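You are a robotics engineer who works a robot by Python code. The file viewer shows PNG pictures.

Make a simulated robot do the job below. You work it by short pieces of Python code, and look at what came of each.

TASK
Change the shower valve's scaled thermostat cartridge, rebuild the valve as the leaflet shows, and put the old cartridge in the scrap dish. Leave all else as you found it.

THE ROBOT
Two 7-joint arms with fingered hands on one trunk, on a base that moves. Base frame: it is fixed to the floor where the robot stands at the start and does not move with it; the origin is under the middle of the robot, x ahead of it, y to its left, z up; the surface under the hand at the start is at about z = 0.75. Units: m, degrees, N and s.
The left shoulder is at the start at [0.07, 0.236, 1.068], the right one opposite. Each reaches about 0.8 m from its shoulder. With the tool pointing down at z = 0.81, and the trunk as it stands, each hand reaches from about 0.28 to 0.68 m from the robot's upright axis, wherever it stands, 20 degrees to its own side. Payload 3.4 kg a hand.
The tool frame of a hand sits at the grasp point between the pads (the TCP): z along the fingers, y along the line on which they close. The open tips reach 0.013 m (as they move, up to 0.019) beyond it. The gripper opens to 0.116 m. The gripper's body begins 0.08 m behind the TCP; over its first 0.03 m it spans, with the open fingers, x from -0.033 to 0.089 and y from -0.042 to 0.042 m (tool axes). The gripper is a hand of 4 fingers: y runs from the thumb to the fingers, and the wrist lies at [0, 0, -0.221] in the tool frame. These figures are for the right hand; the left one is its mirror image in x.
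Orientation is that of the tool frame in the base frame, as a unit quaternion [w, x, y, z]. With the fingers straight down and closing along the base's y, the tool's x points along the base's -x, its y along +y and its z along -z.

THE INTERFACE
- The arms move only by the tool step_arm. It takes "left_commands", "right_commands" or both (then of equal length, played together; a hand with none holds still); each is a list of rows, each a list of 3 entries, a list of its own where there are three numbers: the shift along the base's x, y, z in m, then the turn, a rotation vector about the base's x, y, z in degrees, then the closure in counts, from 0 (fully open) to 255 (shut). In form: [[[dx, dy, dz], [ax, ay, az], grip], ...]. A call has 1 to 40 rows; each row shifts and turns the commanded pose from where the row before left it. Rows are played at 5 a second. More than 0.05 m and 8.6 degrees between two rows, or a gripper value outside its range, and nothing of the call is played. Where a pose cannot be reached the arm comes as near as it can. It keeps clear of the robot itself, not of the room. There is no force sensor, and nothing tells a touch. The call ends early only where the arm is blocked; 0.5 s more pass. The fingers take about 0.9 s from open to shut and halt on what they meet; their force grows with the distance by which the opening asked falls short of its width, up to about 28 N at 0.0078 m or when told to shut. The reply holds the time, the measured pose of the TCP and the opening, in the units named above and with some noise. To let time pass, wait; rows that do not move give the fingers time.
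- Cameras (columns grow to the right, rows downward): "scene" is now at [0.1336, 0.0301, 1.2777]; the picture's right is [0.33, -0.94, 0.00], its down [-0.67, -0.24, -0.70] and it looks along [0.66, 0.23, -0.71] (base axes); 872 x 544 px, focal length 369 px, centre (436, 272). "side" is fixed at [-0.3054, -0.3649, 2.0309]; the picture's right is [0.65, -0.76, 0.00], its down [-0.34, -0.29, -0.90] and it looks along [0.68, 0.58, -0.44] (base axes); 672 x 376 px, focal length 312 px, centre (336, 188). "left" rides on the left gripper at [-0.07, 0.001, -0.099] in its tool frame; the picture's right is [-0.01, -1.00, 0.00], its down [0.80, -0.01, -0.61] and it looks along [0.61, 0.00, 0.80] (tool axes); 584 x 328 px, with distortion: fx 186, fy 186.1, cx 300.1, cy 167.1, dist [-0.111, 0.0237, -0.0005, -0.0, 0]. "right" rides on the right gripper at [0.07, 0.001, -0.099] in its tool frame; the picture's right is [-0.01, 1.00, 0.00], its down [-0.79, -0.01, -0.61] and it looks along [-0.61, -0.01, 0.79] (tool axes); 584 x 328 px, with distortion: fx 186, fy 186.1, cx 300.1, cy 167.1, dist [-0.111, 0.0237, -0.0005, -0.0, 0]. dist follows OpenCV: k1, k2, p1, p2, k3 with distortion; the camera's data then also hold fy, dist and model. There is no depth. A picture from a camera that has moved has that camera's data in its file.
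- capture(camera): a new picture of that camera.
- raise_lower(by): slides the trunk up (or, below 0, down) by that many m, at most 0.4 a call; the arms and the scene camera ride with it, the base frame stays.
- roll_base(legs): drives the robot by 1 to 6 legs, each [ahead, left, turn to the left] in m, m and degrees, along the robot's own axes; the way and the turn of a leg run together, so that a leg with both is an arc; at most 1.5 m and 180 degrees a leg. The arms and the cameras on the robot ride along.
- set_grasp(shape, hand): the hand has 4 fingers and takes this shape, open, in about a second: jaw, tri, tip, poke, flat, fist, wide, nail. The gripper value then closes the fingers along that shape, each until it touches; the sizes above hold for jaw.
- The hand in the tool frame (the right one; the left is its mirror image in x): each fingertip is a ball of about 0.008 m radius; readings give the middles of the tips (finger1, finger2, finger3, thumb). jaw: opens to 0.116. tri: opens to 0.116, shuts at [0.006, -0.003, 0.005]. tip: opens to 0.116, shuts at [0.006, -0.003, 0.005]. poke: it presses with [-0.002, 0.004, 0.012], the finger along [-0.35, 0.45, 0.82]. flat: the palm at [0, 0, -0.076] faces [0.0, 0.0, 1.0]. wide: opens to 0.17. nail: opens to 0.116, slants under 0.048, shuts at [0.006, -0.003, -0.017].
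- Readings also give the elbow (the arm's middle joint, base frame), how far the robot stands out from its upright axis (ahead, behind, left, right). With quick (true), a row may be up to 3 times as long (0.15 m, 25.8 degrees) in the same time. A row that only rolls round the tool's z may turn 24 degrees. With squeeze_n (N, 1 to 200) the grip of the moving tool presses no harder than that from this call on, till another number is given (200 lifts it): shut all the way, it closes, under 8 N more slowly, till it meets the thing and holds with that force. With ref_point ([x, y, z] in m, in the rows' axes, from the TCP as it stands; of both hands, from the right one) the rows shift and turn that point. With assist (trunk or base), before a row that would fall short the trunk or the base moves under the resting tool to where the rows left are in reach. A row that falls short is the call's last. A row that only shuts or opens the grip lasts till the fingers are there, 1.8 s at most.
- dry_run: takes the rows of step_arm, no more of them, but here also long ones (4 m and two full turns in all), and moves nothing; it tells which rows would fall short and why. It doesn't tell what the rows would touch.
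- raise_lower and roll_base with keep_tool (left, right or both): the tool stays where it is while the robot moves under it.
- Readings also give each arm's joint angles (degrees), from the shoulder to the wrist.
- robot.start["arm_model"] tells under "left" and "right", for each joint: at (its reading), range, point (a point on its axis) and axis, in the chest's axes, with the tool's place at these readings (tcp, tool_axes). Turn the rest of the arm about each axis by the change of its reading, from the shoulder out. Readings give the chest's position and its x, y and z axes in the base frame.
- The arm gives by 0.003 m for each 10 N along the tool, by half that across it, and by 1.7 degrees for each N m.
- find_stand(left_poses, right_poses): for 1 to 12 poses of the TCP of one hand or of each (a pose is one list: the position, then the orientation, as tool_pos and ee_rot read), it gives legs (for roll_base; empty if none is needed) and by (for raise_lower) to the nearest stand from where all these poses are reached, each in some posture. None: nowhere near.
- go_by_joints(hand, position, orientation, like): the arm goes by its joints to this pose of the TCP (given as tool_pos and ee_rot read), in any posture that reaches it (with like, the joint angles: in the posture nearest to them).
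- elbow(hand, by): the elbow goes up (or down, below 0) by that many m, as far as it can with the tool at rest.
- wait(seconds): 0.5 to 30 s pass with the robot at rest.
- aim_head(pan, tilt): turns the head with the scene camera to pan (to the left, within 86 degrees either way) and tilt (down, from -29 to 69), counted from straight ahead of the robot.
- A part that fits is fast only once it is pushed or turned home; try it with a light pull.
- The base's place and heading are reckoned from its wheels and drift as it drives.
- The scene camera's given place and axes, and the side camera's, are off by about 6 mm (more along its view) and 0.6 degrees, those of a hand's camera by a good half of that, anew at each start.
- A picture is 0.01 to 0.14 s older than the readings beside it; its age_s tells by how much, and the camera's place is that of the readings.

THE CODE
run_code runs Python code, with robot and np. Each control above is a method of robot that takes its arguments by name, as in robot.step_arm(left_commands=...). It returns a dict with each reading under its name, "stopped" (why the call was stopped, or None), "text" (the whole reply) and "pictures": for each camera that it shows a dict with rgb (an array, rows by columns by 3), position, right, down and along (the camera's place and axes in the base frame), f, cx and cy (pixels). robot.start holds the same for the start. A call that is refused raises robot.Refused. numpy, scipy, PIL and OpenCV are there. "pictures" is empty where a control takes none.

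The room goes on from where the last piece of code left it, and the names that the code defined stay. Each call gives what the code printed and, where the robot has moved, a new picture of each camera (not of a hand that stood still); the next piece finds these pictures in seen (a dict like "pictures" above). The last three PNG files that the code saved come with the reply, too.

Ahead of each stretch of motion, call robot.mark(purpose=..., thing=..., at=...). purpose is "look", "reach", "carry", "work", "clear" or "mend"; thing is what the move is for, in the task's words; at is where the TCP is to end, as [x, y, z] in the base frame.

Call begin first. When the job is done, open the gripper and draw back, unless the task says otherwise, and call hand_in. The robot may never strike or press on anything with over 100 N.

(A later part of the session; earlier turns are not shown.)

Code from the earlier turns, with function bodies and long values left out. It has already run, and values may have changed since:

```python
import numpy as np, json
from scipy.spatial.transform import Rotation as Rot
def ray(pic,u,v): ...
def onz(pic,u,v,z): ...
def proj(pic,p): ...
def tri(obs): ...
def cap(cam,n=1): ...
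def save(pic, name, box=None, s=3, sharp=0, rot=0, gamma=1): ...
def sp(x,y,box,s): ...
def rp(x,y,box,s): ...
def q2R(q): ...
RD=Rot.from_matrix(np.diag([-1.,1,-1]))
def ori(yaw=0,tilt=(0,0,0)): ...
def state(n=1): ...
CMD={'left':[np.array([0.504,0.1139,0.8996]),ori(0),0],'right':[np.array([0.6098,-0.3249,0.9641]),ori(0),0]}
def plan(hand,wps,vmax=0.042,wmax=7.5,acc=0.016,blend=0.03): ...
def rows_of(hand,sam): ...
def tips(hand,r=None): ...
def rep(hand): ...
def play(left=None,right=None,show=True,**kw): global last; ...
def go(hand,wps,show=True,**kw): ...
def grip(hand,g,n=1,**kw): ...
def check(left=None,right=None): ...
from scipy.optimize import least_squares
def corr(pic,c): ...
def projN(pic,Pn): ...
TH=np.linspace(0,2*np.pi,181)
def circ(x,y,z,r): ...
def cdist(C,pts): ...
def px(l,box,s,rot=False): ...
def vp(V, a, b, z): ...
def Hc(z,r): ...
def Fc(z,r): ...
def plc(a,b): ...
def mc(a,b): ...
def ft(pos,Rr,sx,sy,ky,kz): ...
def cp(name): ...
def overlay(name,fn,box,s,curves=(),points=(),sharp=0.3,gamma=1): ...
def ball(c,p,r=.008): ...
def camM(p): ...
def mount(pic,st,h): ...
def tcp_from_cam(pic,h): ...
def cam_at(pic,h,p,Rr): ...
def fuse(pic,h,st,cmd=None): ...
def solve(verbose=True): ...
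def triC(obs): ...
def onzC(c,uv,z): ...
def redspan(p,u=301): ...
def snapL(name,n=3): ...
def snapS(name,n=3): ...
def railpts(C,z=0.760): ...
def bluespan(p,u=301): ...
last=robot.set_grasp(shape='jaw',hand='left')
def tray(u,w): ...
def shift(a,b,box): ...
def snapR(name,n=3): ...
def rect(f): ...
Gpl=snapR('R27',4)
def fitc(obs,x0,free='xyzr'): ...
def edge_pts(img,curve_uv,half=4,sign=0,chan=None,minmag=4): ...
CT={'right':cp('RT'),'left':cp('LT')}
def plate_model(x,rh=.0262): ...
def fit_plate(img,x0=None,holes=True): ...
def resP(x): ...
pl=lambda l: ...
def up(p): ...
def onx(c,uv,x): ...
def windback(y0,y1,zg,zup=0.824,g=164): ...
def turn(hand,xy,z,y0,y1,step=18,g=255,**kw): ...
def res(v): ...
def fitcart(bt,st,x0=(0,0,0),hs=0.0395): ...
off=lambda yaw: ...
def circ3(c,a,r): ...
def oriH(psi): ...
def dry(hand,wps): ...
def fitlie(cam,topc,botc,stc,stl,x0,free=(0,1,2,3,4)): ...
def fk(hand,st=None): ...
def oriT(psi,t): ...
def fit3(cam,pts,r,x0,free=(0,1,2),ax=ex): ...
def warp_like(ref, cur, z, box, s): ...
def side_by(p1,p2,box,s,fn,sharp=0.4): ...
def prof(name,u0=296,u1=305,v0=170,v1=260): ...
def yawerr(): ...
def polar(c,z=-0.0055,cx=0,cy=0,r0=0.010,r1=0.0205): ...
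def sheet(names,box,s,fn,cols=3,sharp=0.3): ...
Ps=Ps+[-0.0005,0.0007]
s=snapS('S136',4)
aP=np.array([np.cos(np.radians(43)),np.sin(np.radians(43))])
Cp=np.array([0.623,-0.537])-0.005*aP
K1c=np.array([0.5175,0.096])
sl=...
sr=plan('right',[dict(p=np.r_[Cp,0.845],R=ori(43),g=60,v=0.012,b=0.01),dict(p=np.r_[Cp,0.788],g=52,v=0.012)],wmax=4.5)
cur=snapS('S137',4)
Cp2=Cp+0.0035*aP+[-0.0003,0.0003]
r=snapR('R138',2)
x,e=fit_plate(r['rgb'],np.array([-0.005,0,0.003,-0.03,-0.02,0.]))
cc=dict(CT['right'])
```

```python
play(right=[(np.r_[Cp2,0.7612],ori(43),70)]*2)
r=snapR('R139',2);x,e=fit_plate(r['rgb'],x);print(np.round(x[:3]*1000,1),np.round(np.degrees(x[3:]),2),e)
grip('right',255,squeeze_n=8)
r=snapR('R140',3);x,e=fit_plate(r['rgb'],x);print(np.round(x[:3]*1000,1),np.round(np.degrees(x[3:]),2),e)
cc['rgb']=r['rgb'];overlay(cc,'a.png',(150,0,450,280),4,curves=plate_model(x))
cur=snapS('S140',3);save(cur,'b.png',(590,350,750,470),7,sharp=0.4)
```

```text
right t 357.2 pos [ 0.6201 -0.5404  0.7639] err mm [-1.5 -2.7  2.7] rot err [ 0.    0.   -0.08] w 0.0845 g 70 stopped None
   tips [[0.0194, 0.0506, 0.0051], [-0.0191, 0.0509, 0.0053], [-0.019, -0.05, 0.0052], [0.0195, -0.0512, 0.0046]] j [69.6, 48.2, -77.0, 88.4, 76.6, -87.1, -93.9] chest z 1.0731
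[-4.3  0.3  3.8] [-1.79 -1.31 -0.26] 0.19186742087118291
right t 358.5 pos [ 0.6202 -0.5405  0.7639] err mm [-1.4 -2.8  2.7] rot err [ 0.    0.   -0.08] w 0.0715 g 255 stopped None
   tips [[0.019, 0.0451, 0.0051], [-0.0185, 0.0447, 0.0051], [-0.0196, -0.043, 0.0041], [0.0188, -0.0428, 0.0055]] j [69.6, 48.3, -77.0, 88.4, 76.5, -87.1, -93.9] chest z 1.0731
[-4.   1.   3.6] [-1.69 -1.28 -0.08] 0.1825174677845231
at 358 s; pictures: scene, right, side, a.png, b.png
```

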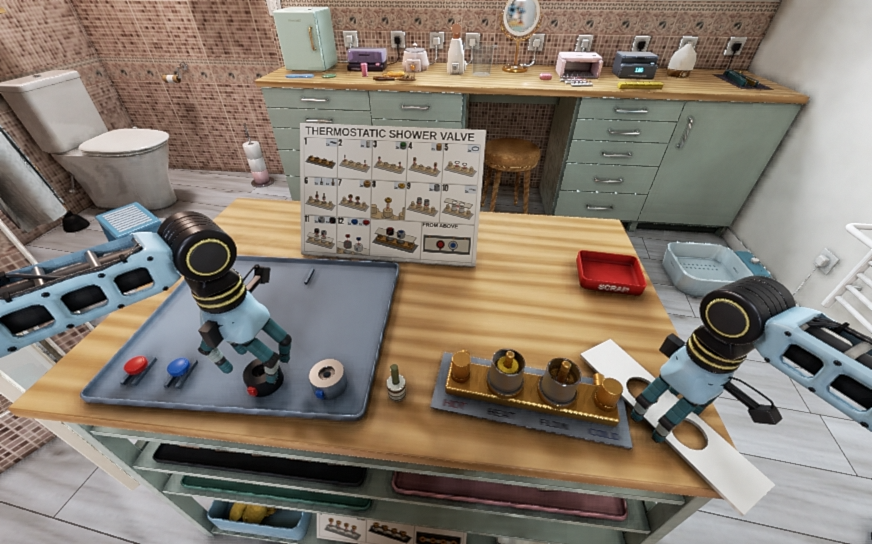

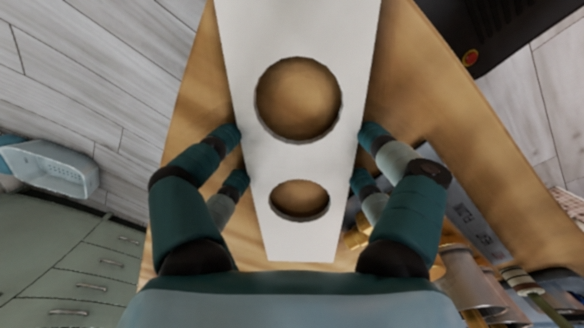

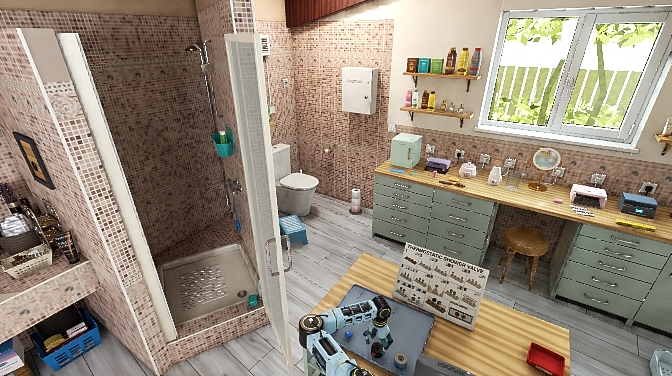

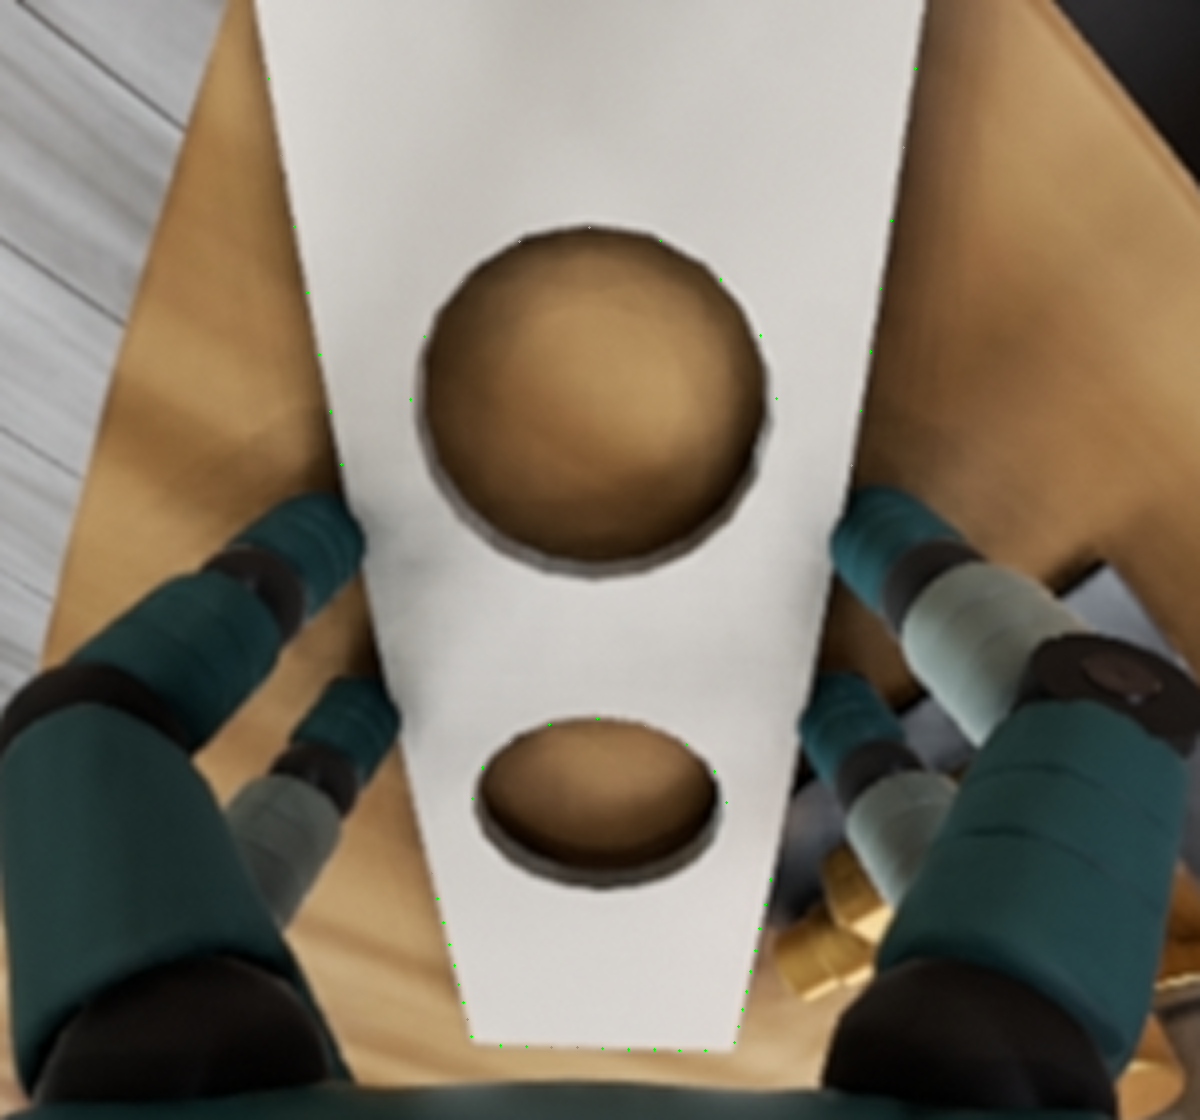

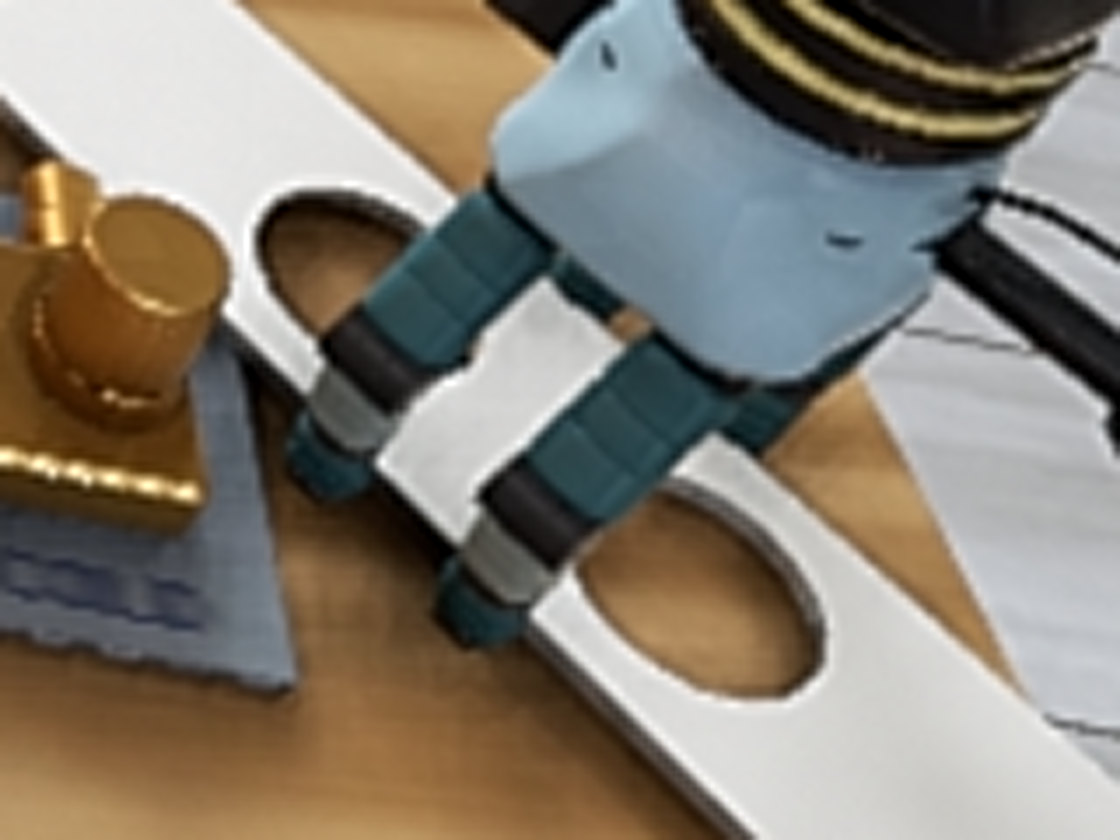

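```python
robot.mark(purpose='carry',thing='cover plate',at=[0.6,-0.333,0.827])
go('right',[dict(p=np.r_[Cp2+[0.0007,-0.0007],0.779],v=0.006)])
r=snapR('R141',3);x,e=fit_plate(r['rgb'],x);print(np.round(x[:3]*1000,1),np.round(np.degrees(x[3:]),2),e)
cc['rgb']=r['rgb'];overlay(cc,'a.png',(150,0,450,280),3,curves=plate_model(x))
x0p,e=fit_plate(Gpl['rgb']);print('orig',np.round(x0p[:3]*1000,1),np.round(np.degrees(x0p[3:]),2),e)
```

```text
right t 359.8 pos [ 0.6203 -0.5415  0.7803] err mm [-2.  -3.1  1.3] rot err [ 0.    0.   -0.08] w 0.0714 g 255 stopped None
   tips [[0.019, 0.0451, 0.0051], [-0.0185, 0.0447, 0.0051], [-0.0196, -0.043, 0.0041], [0.018, -0.0432, 0.0053]] j [70.9, 48.8, -76.0, 89.1, 77.5, -89.1, -94.0] chest z 1.0731
[-4.1  1.   3.9] [-2.06 -1.49 -0.12] 0.19269407476284986
orig [-2.3  0.6  0.1] [-0.52  0.07  0.48] 0.14718771649114956
at 360 s; pictures: scene, right, side, a.png
```

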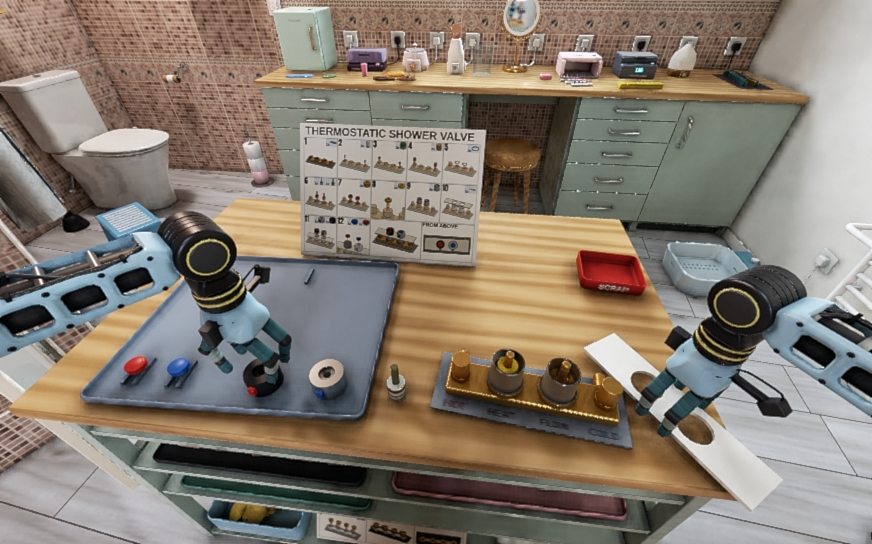

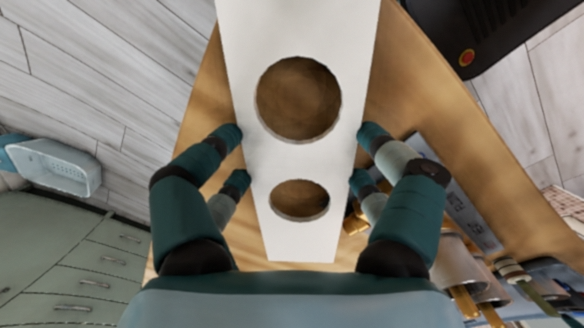

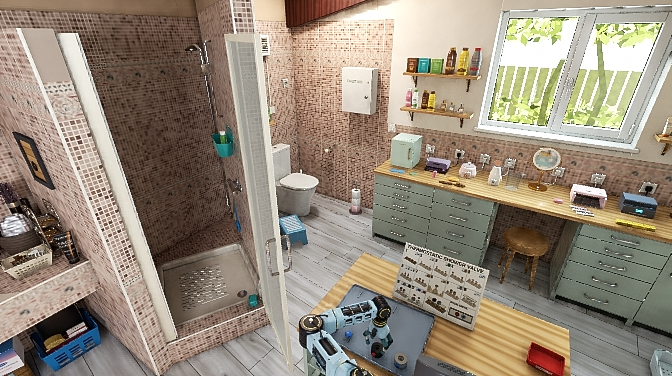

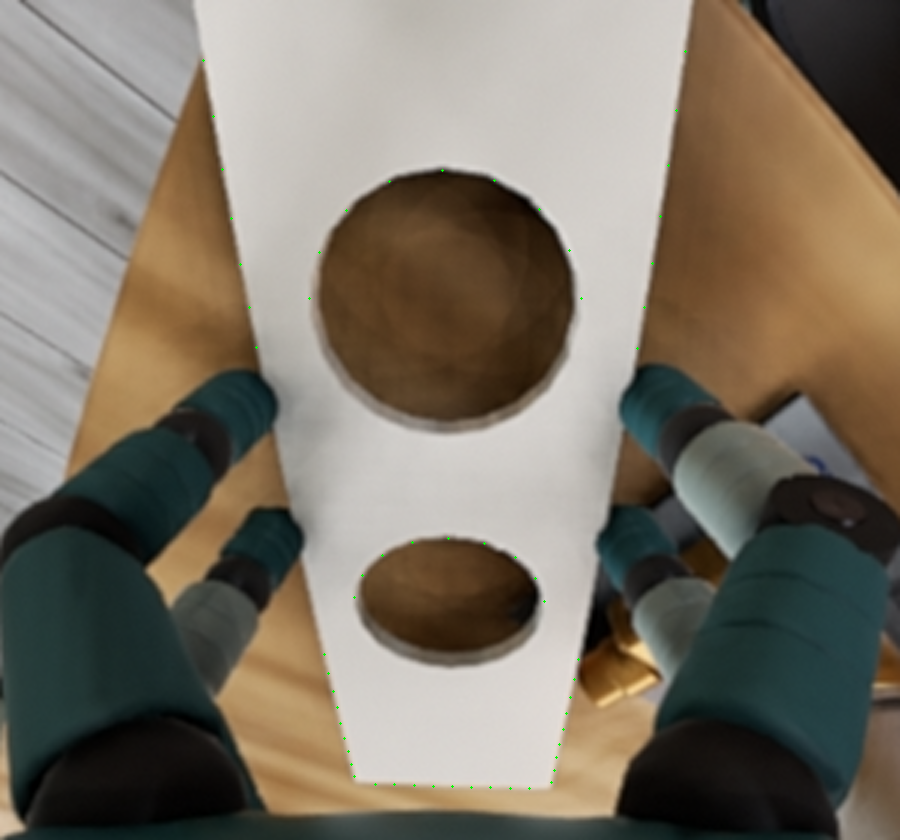

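```python
Rpw=ori(92)*Rot.from_rotvec(x0p[3:])
print('orig plate centre',Gpl['tcp']+Gpl['R'].apply(x0p[:3]) if 'tcp' in Gpl else None)
Rh=Rpw*Rot.from_rotvec(x[3:]).inv()
Pp=np.array([0.6002,-0.330,0.8233])-Rh.apply(x[:3])+[0.0015,0.0022,0]
print(Pp,np.degrees((Rh*RD.inv()).as_rotvec()))
p0=CMD['right'][0]
wps=[dict(p=np.r_[p0[:2],0.80],v=0.012,b=0.004),dict(p=np.r_[p0[:2],0.876],v=0.022,b=0.012),dict(p=np.r_[Pp[:2],0.878],R=Rh,v=0.026,b=0.008),dict(p=np.r_[Pp[:2],0.8445],v=0.009)]
sam=plan('right',wps,acc=0.007,wmax=5.5);print(len(sam));r_=robot.dry_run(right_commands=rows_of('right',sam));print(r_['text'][:60])
if r_['text'].startswith('every row'):
    play(right=sam)
    r=snapR('R142',3);x,e=fit_plate(r['rgb'],x,holes=False);print(np.round(x[:3]*1000,1),np.round(np.degrees(x[3:]),2),e)
    save(r,'a.png',(220,40,380,250),6,sharp=0.4)
    cur=snapS('S142',3);save(cur,'b.png',(430,290,650,430),6,sharp=0.4)
```

```text
orig plate centre [ 0.5984 -0.329   0.8236]
[ 0.6027 -0.3317  0.8274] [-2.4437 -0.0073 91.3953]
20
every row is in reach
right fingertips at the last pose, as 
right t 364.2 pos [ 0.6016 -0.3349  0.8453] err mm [-1.1 -3.2  0.8] rot err [ 0.17 -0.14  0.06] w 0.0714 g 255 stopped None
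   tips [[0.019, 0.0451, 0.0051], [-0.0185, 0.0447, 0.0051], [-0.0196, -0.043, 0.0041], [0.0186, -0.0415, 0.0059]] j [82.8, 20.1, -80.8, 85.6, 80.5, -96.5, -117.2] chest z 1.0678
[-1.2  0.9  3.9] [-2.78 -1.95 -0.19] 0.07671766407893099
at 364 s; pictures: scene, right, side, a.png, b.png
```

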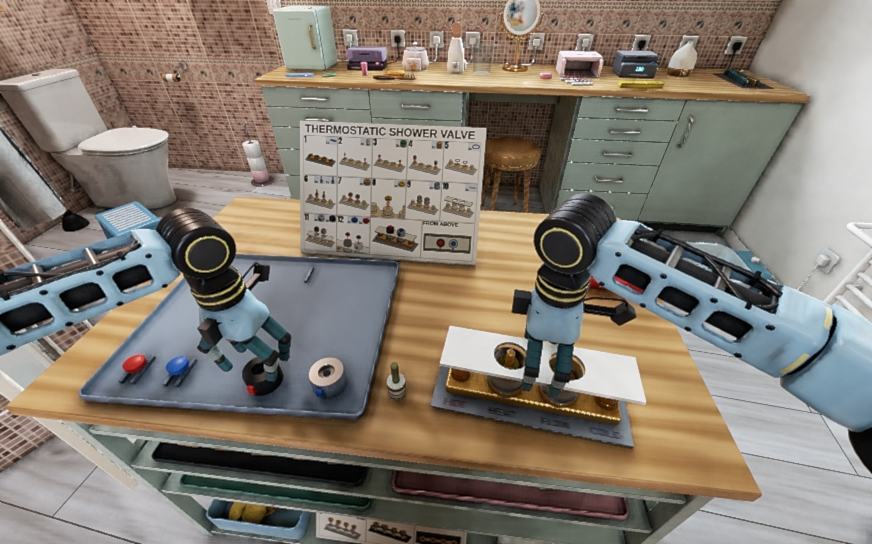

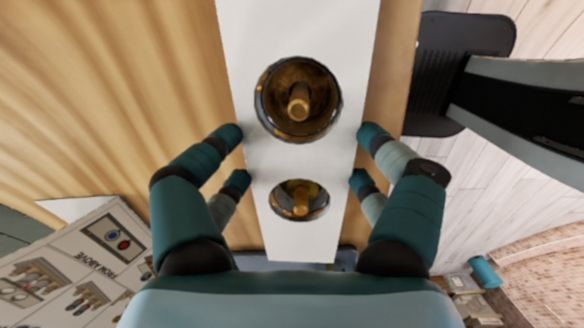

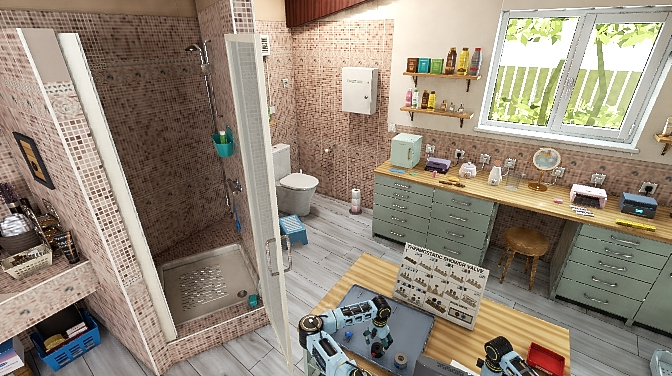

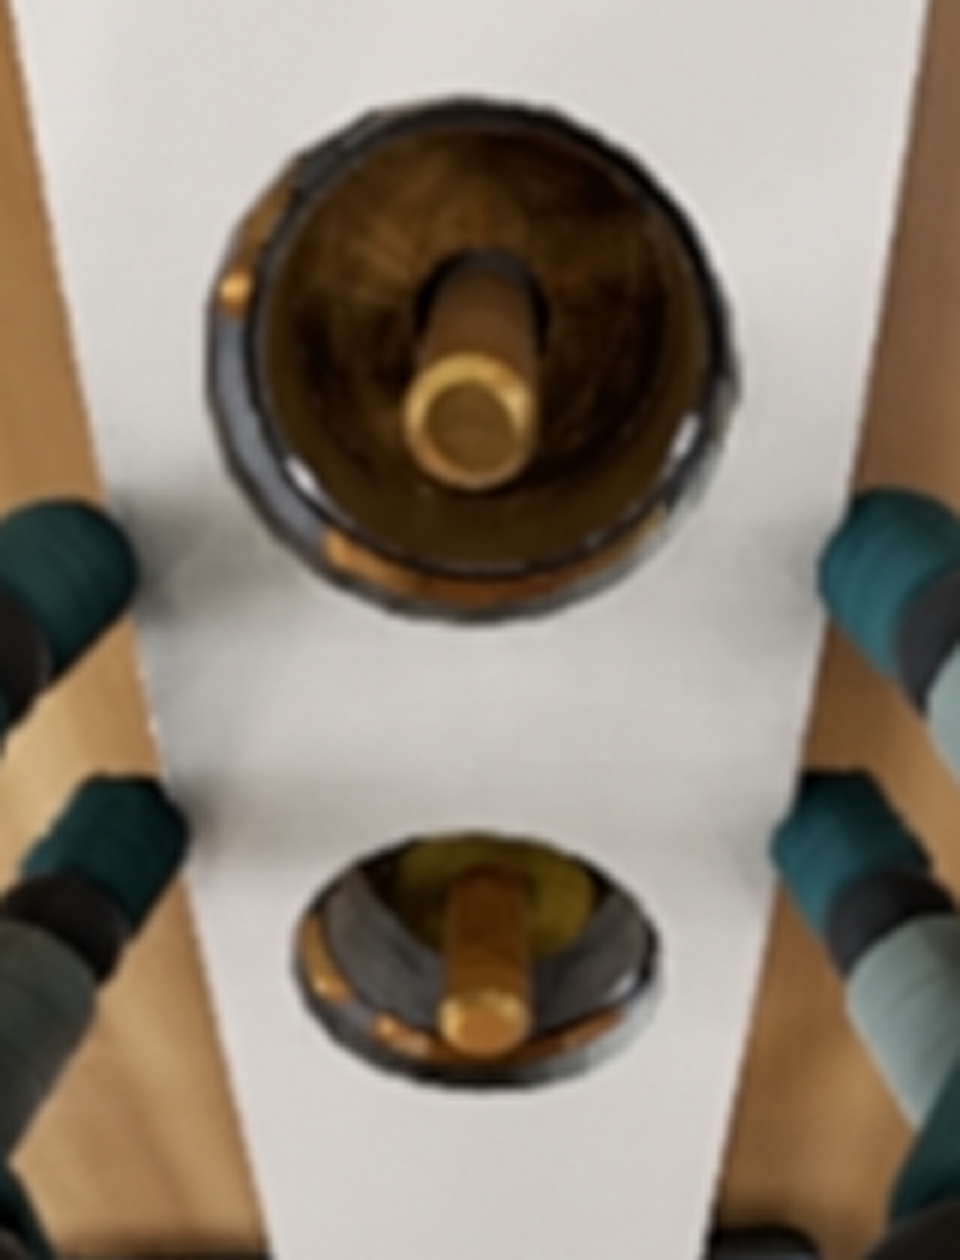

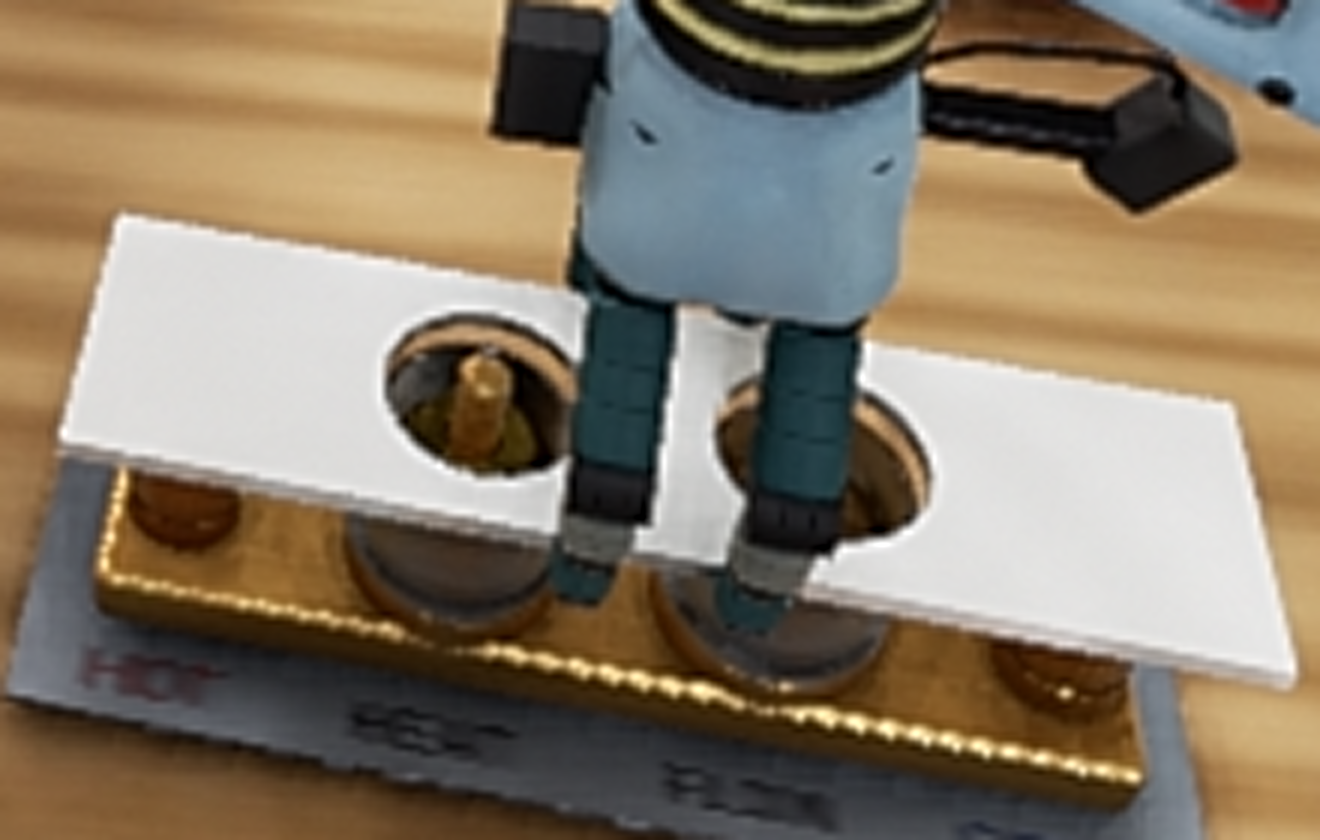

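```python
b=(220,40,380,250)
r=cp('R142');cr=CT['right']
def refine(cam,img,C0,half=2,chan=None,keep=None,it=2,free='xyr'):
    x=np.array(C0,float)
    for i in range(it):
        cu=projN(cam,circ(*x));E,idx=edge_pts(img,cu,half,chan=chan)
        if keep is not None: E=E[keep(TH[idx])]
        ids=[k for k,ch in enumerate('xyzr') if ch in free]
        def res(v):
            y=x.copy();y[ids]=v;return cdist(projN(cam,circ(*y)),E)
        s=least_squares(res,x[ids],x_scale=0.001,loss='soft_l1',f_scale=.3);x[ids]=s.x
    return x,round(float(np.median(np.abs(s.fun))),2),len(E)
xh,e=fit_plate(r['rgb'],np.array([-0.004,0.001,0.0039,-0.04,-0.03,0]));print(np.round(xh[:3]*1000,1),np.round(np.degrees(xh[3:]),2),e)
Pw=lambda P:r['tcp']+r['R'].apply(xh[:3]+Rot.from_rotvec(xh[3:]).apply(P))
hF0,hH0=Pw([0.04,0,0]),Pw([-0.04,0,0]);print(hF0,hH0,Pw([0.14,0,0]),Pw([-0.14,0,0]),Pw([0,0.038,0]),Pw([0,-0.038,0]))
hF=refine(r,r['rgb'],[*hF0,0.0257],chan=(0,0,1));hH=refine(r,r['rgb'],[*hH0,0.0257],chan=(0,0,1));print('holes',hF,hH)
sF=px([(247,350),(255,280),(290,200),(262,430),(300,505),(370,560),(480,583),(590,556),(665,495),(712,420),(725,340)],b,6)
sH=px([(322,930),(335,975),(385,1015),(560,1022),(610,1000),(645,965)],b,6)
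fF=fitc([(r,sF)],[0.6016,-0.37,0.829,0.025],'xyr');fH=fitc([(r,sH)],[0.5989,-0.29,0.829,fF[0][3]],'xy');print('sleeves',fF,fH)
print('stems',onzC(r,sp(470,424,b,6),0.8488),onzC(r,sp(485,1027,b,6),0.8488))
overlay('R142','a.png',b,6,curves=[circ(*hF[0]),circ(*hH[0]),circ(*fF[0]),circ(*fH[0])])
save(Gpl,'b.png',b,6,sharp=0.4)
```

```text
[-4.   0.9  4.2] [-2.75 -1.63 -0.19] 0.22840034029653322
[ 0.6021 -0.3696  0.8407] [ 0.5998 -0.2896  0.841 ] [ 0.605  -0.4695  0.8404] [ 0.5969 -0.1896  0.8413] [ 0.563  -0.3307  0.8416] [ 0.6389 -0.3285  0.8401]
holes (array([ 0.6021, -0.3703,  0.8407,  0.0254]), 0.18, 176) (array([ 0.5999, -0.2906,  0.841 ,  0.0253]), 0.19, 175)
sleeves (array([ 0.601 , -0.3691,  0.829 ,  0.0252]), 0.51) (array([ 0.599 , -0.289 ,  0.829 ,  0.0252]), 0.58)
stems [ 0.6015 -0.37    0.8488] [ 0.5985 -0.2893  0.8488]
at 364 s; pictures: a.png, b.png
```

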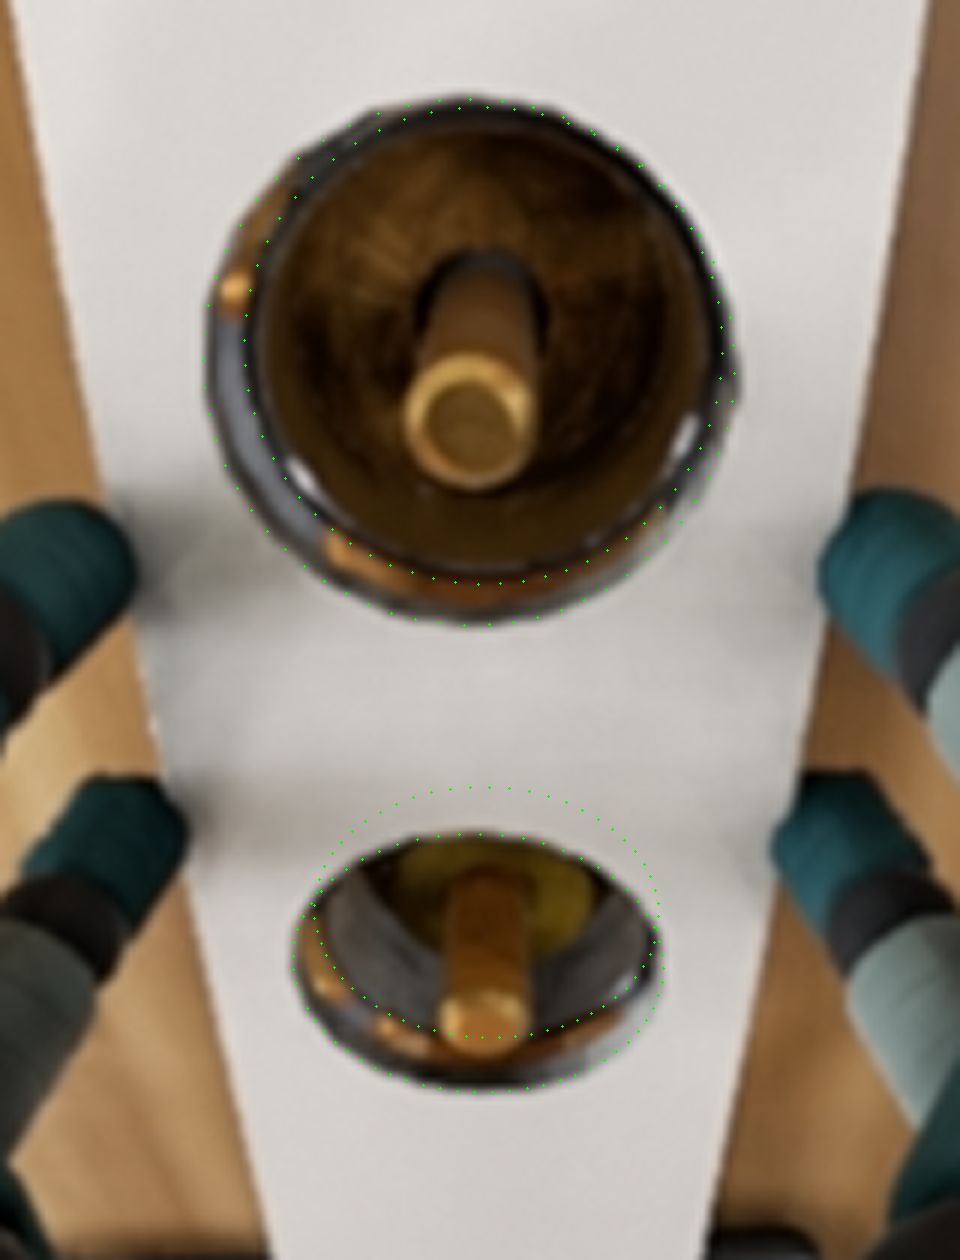

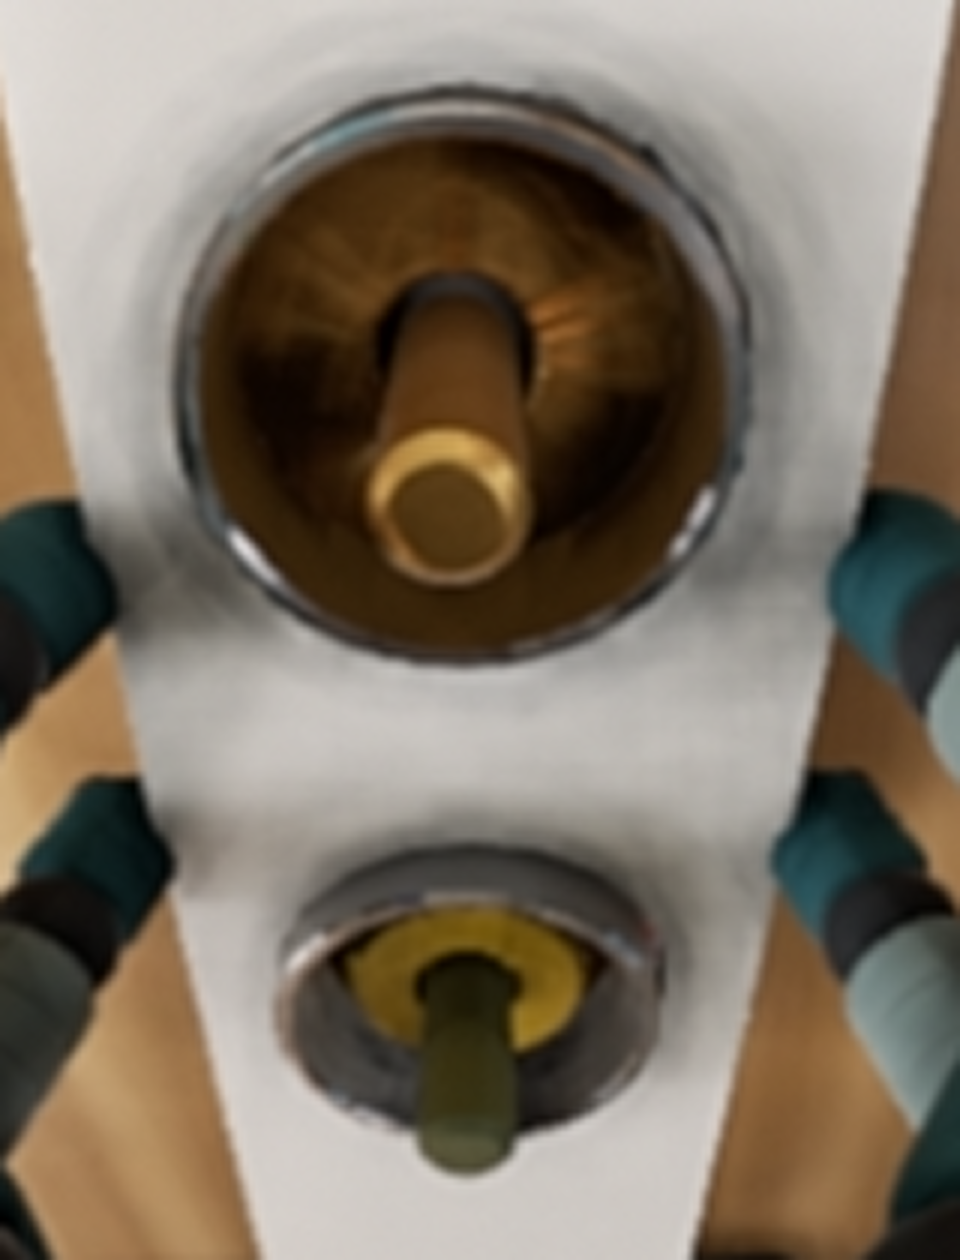

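```python
Pp2=Pp[:2]+[-0.00105,0.0011];Rh2=Rot.from_rotvec([0,np.radians(-0.7),0])*Rh
go('right',[dict(p=np.r_[Pp2,0.8385],R=Rh2,v=0.003)])
r=snapR('R143',3)
xh,e=fit_plate(r['rgb'],xh);print(np.round(xh[:3]*1000,1),np.round(np.degrees(xh[3:]),2),e)
hF0,hH0=Pw([0.04,0,0]),Pw([-0.04,0,0])
hF=refine(r,r['rgb'],[*hF0,0.0257],chan=(0,0,1));hH=refine(r,r['rgb'],[*hH0,0.0257],chan=(0,0,1));print('holes',hF,hH)
save(r,'a.png',b,6,sharp=0.4)
```

```text
right t 365.1 pos [ 0.5992 -0.3336  0.8394] err mm [-2.4 -3.   0.9] rot err [0.17 0.23 0.06] w 0.0714 g 255 stopped None
   tips [[0.019, 0.0451, 0.0051], [-0.0185, 0.0447, 0.0051], [-0.0196, -0.043, 0.0041], [0.0186, -0.0415, 0.0059]] j [82.2, 20.4, -81.2, 86.5, 79.7, -95.8, -116.5] chest z 1.0678
[-3.9  0.9  4.1] [-2.85 -1.63 -0.2 ] 0.2059965977332357
holes (array([ 0.6005, -0.37  ,  0.8349,  0.0255]), 0.16, 181) (array([ 0.5984, -0.2902,  0.8351,  0.0253]), 0.2, 179)
at 365 s; pictures: scene, right, side, a.png
```

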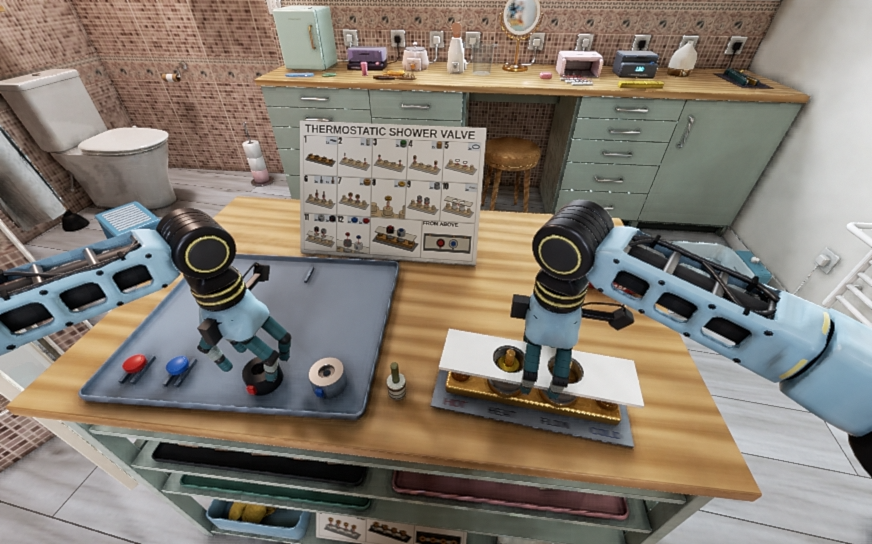

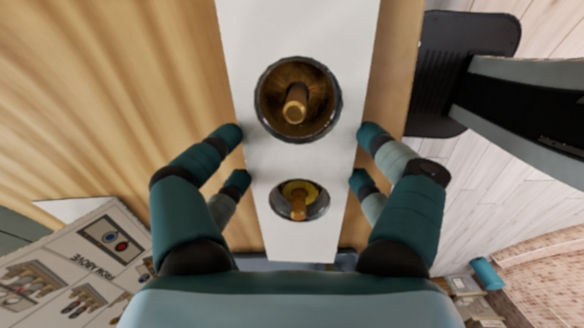

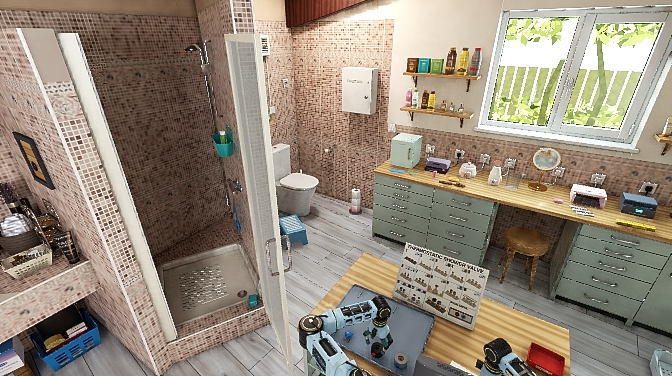

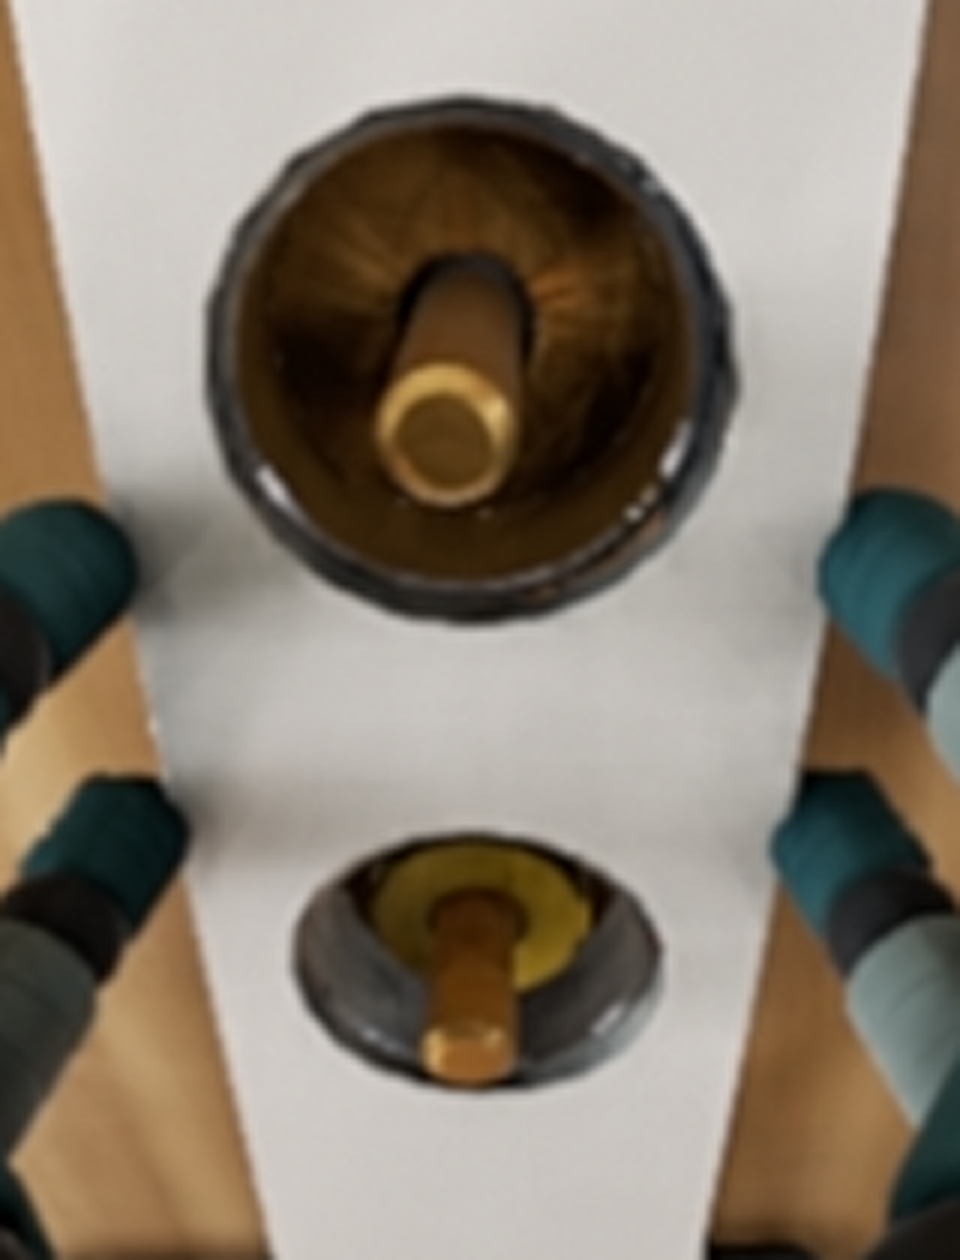

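```python
sFi=px([(238,350),(250,270),(300,185),(380,138),(460,126),(560,150),(640,205),(685,290),(692,370),(668,450),(620,510),(550,560),(460,578),(370,555),(295,495),(250,420)],b,6)
fF=fitc([(r,sFi)],[0.6016,-0.37,0.829,0.023],'xyr');print('sleeve F inner',fF,'hole',hF[0])
print('stems',onzC(r,sp(444,438,b,6),0.8488),onzC(r,sp(469,1056,b,6),0.8488),'hole H',hH[0])
# same measure in the original seated picture
G=Gpl;xg,_=fit_plate(G['rgb']);Pg_=lambda P:G['tcp']+G['R'].apply(xg[:3]+Rot.from_rotvec(xg[3:]).apply(P))
gi=px([(203,400),(215,300),(275,205),(370,150),(465,138),(570,160),(660,225),(715,320),(725,400),(700,490),(640,575),(560,630),(460,648),(360,622),(275,560),(220,475)],b,6)
print('orig sleeve',fitc([(G,gi)],[0.6016,-0.37,0.829,0.023],'xyr'),'orig holes',Pg_([0.04,0,0]),Pg_([-0.04,0,0]),'stems',onzC(G,sp(449,514,b,6),0.8488),onzC(G,sp(467,1145,b,6),0.8488))
print('now holes by plate model',hF0,hH0)
```

```text
sleeve F inner (array([ 0.6013, -0.3702,  0.829 ,  0.0227]), 0.39) hole [ 0.6005 -0.37    0.8349  0.0255]
stems [ 0.6019 -0.3703  0.8488] [ 0.5989 -0.2901  0.8488] hole H [ 0.5984 -0.2902  0.8351  0.0253]
orig sleeve (array([ 0.5999, -0.3691,  0.829 ,  0.0228]), 0.44) orig holes [ 0.5996 -0.369   0.8236] [ 0.5973 -0.289   0.8236] stems [ 0.6007 -0.3693  0.8488] [ 0.5978 -0.2905  0.8488]
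now holes by plate model [ 0.6006 -0.3692  0.8349] [ 0.5983 -0.2892  0.8351]
at 365 s; pictures: none, as the robot has not moved
```

```python
Pp2=Pp2+[0.0004,-0.0003]
go('right',[dict(p=np.r_[Pp2,0.833],v=0.002)])
r=snapR('R144',2);x1,e=fit_plate(r['rgb'],xh,holes=False);print(np.round(x1[:3]*1000,1),np.round(np.degrees(x1[3:]),2),e)
ok=abs(x1[2]-xh[2])<0.001 and last['right_tool_pos'][2]<0.8355
if ok:
    go('right',[dict(p=np.r_[Pp2,0.8245],v=0.0025)])
    r=snapR('R145',3);x1,e=fit_plate(r['rgb'],xh,holes=False);print(np.round(x1[:3]*1000,1),np.round(np.degrees(x1[3:]),2),e)
save(r,'a.png',b,5,sharp=0.4)
cur=snapS('S145',3);save(cur,'b.png',(430,290,650,430),6,sharp=0.4)
```

```text
right t 366.3 pos [ 0.6008 -0.3337  0.833 ] err mm [-1.2 -2.8  0. ] rot err [0.17 0.23 0.06] w 0.0713 g 255 stopped None
   tips [[0.019, 0.0451, 0.0051], [-0.0185, 0.0447, 0.0051], [-0.0196, -0.043, 0.0041], [0.0186, -0.0415, 0.0059]] j [81.7, 20.4, -81.5, 86.4, 79.2, -95.2, -116.7] chest z 1.0678
[-1.1  0.8  3.9] [-2.89 -2.03 -0.19] 0.08171152062361968
right t 367.8 pos [ 0.6008 -0.3328  0.8287] err mm [-1.2 -1.9  4.2] rot err [ 0.1  -0.01  0.06] w 0.0707 g 255 stopped None
   tips [[0.019, 0.0451, 0.0051], [-0.0194, 0.044, 0.0055], [-0.0196, -0.043, 0.0041], [0.0179, -0.0432, 0.0051]] j [81.1, 20.2, -81.9, 86.0, 78.6, -94.6, -116.8] chest z 1.0679
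[-1.   0.8  3. ] [-2.42 -1.71 -0.11] 0.0683413517671716
at 368 s; pictures: scene, right, side, a.png, b.png
```

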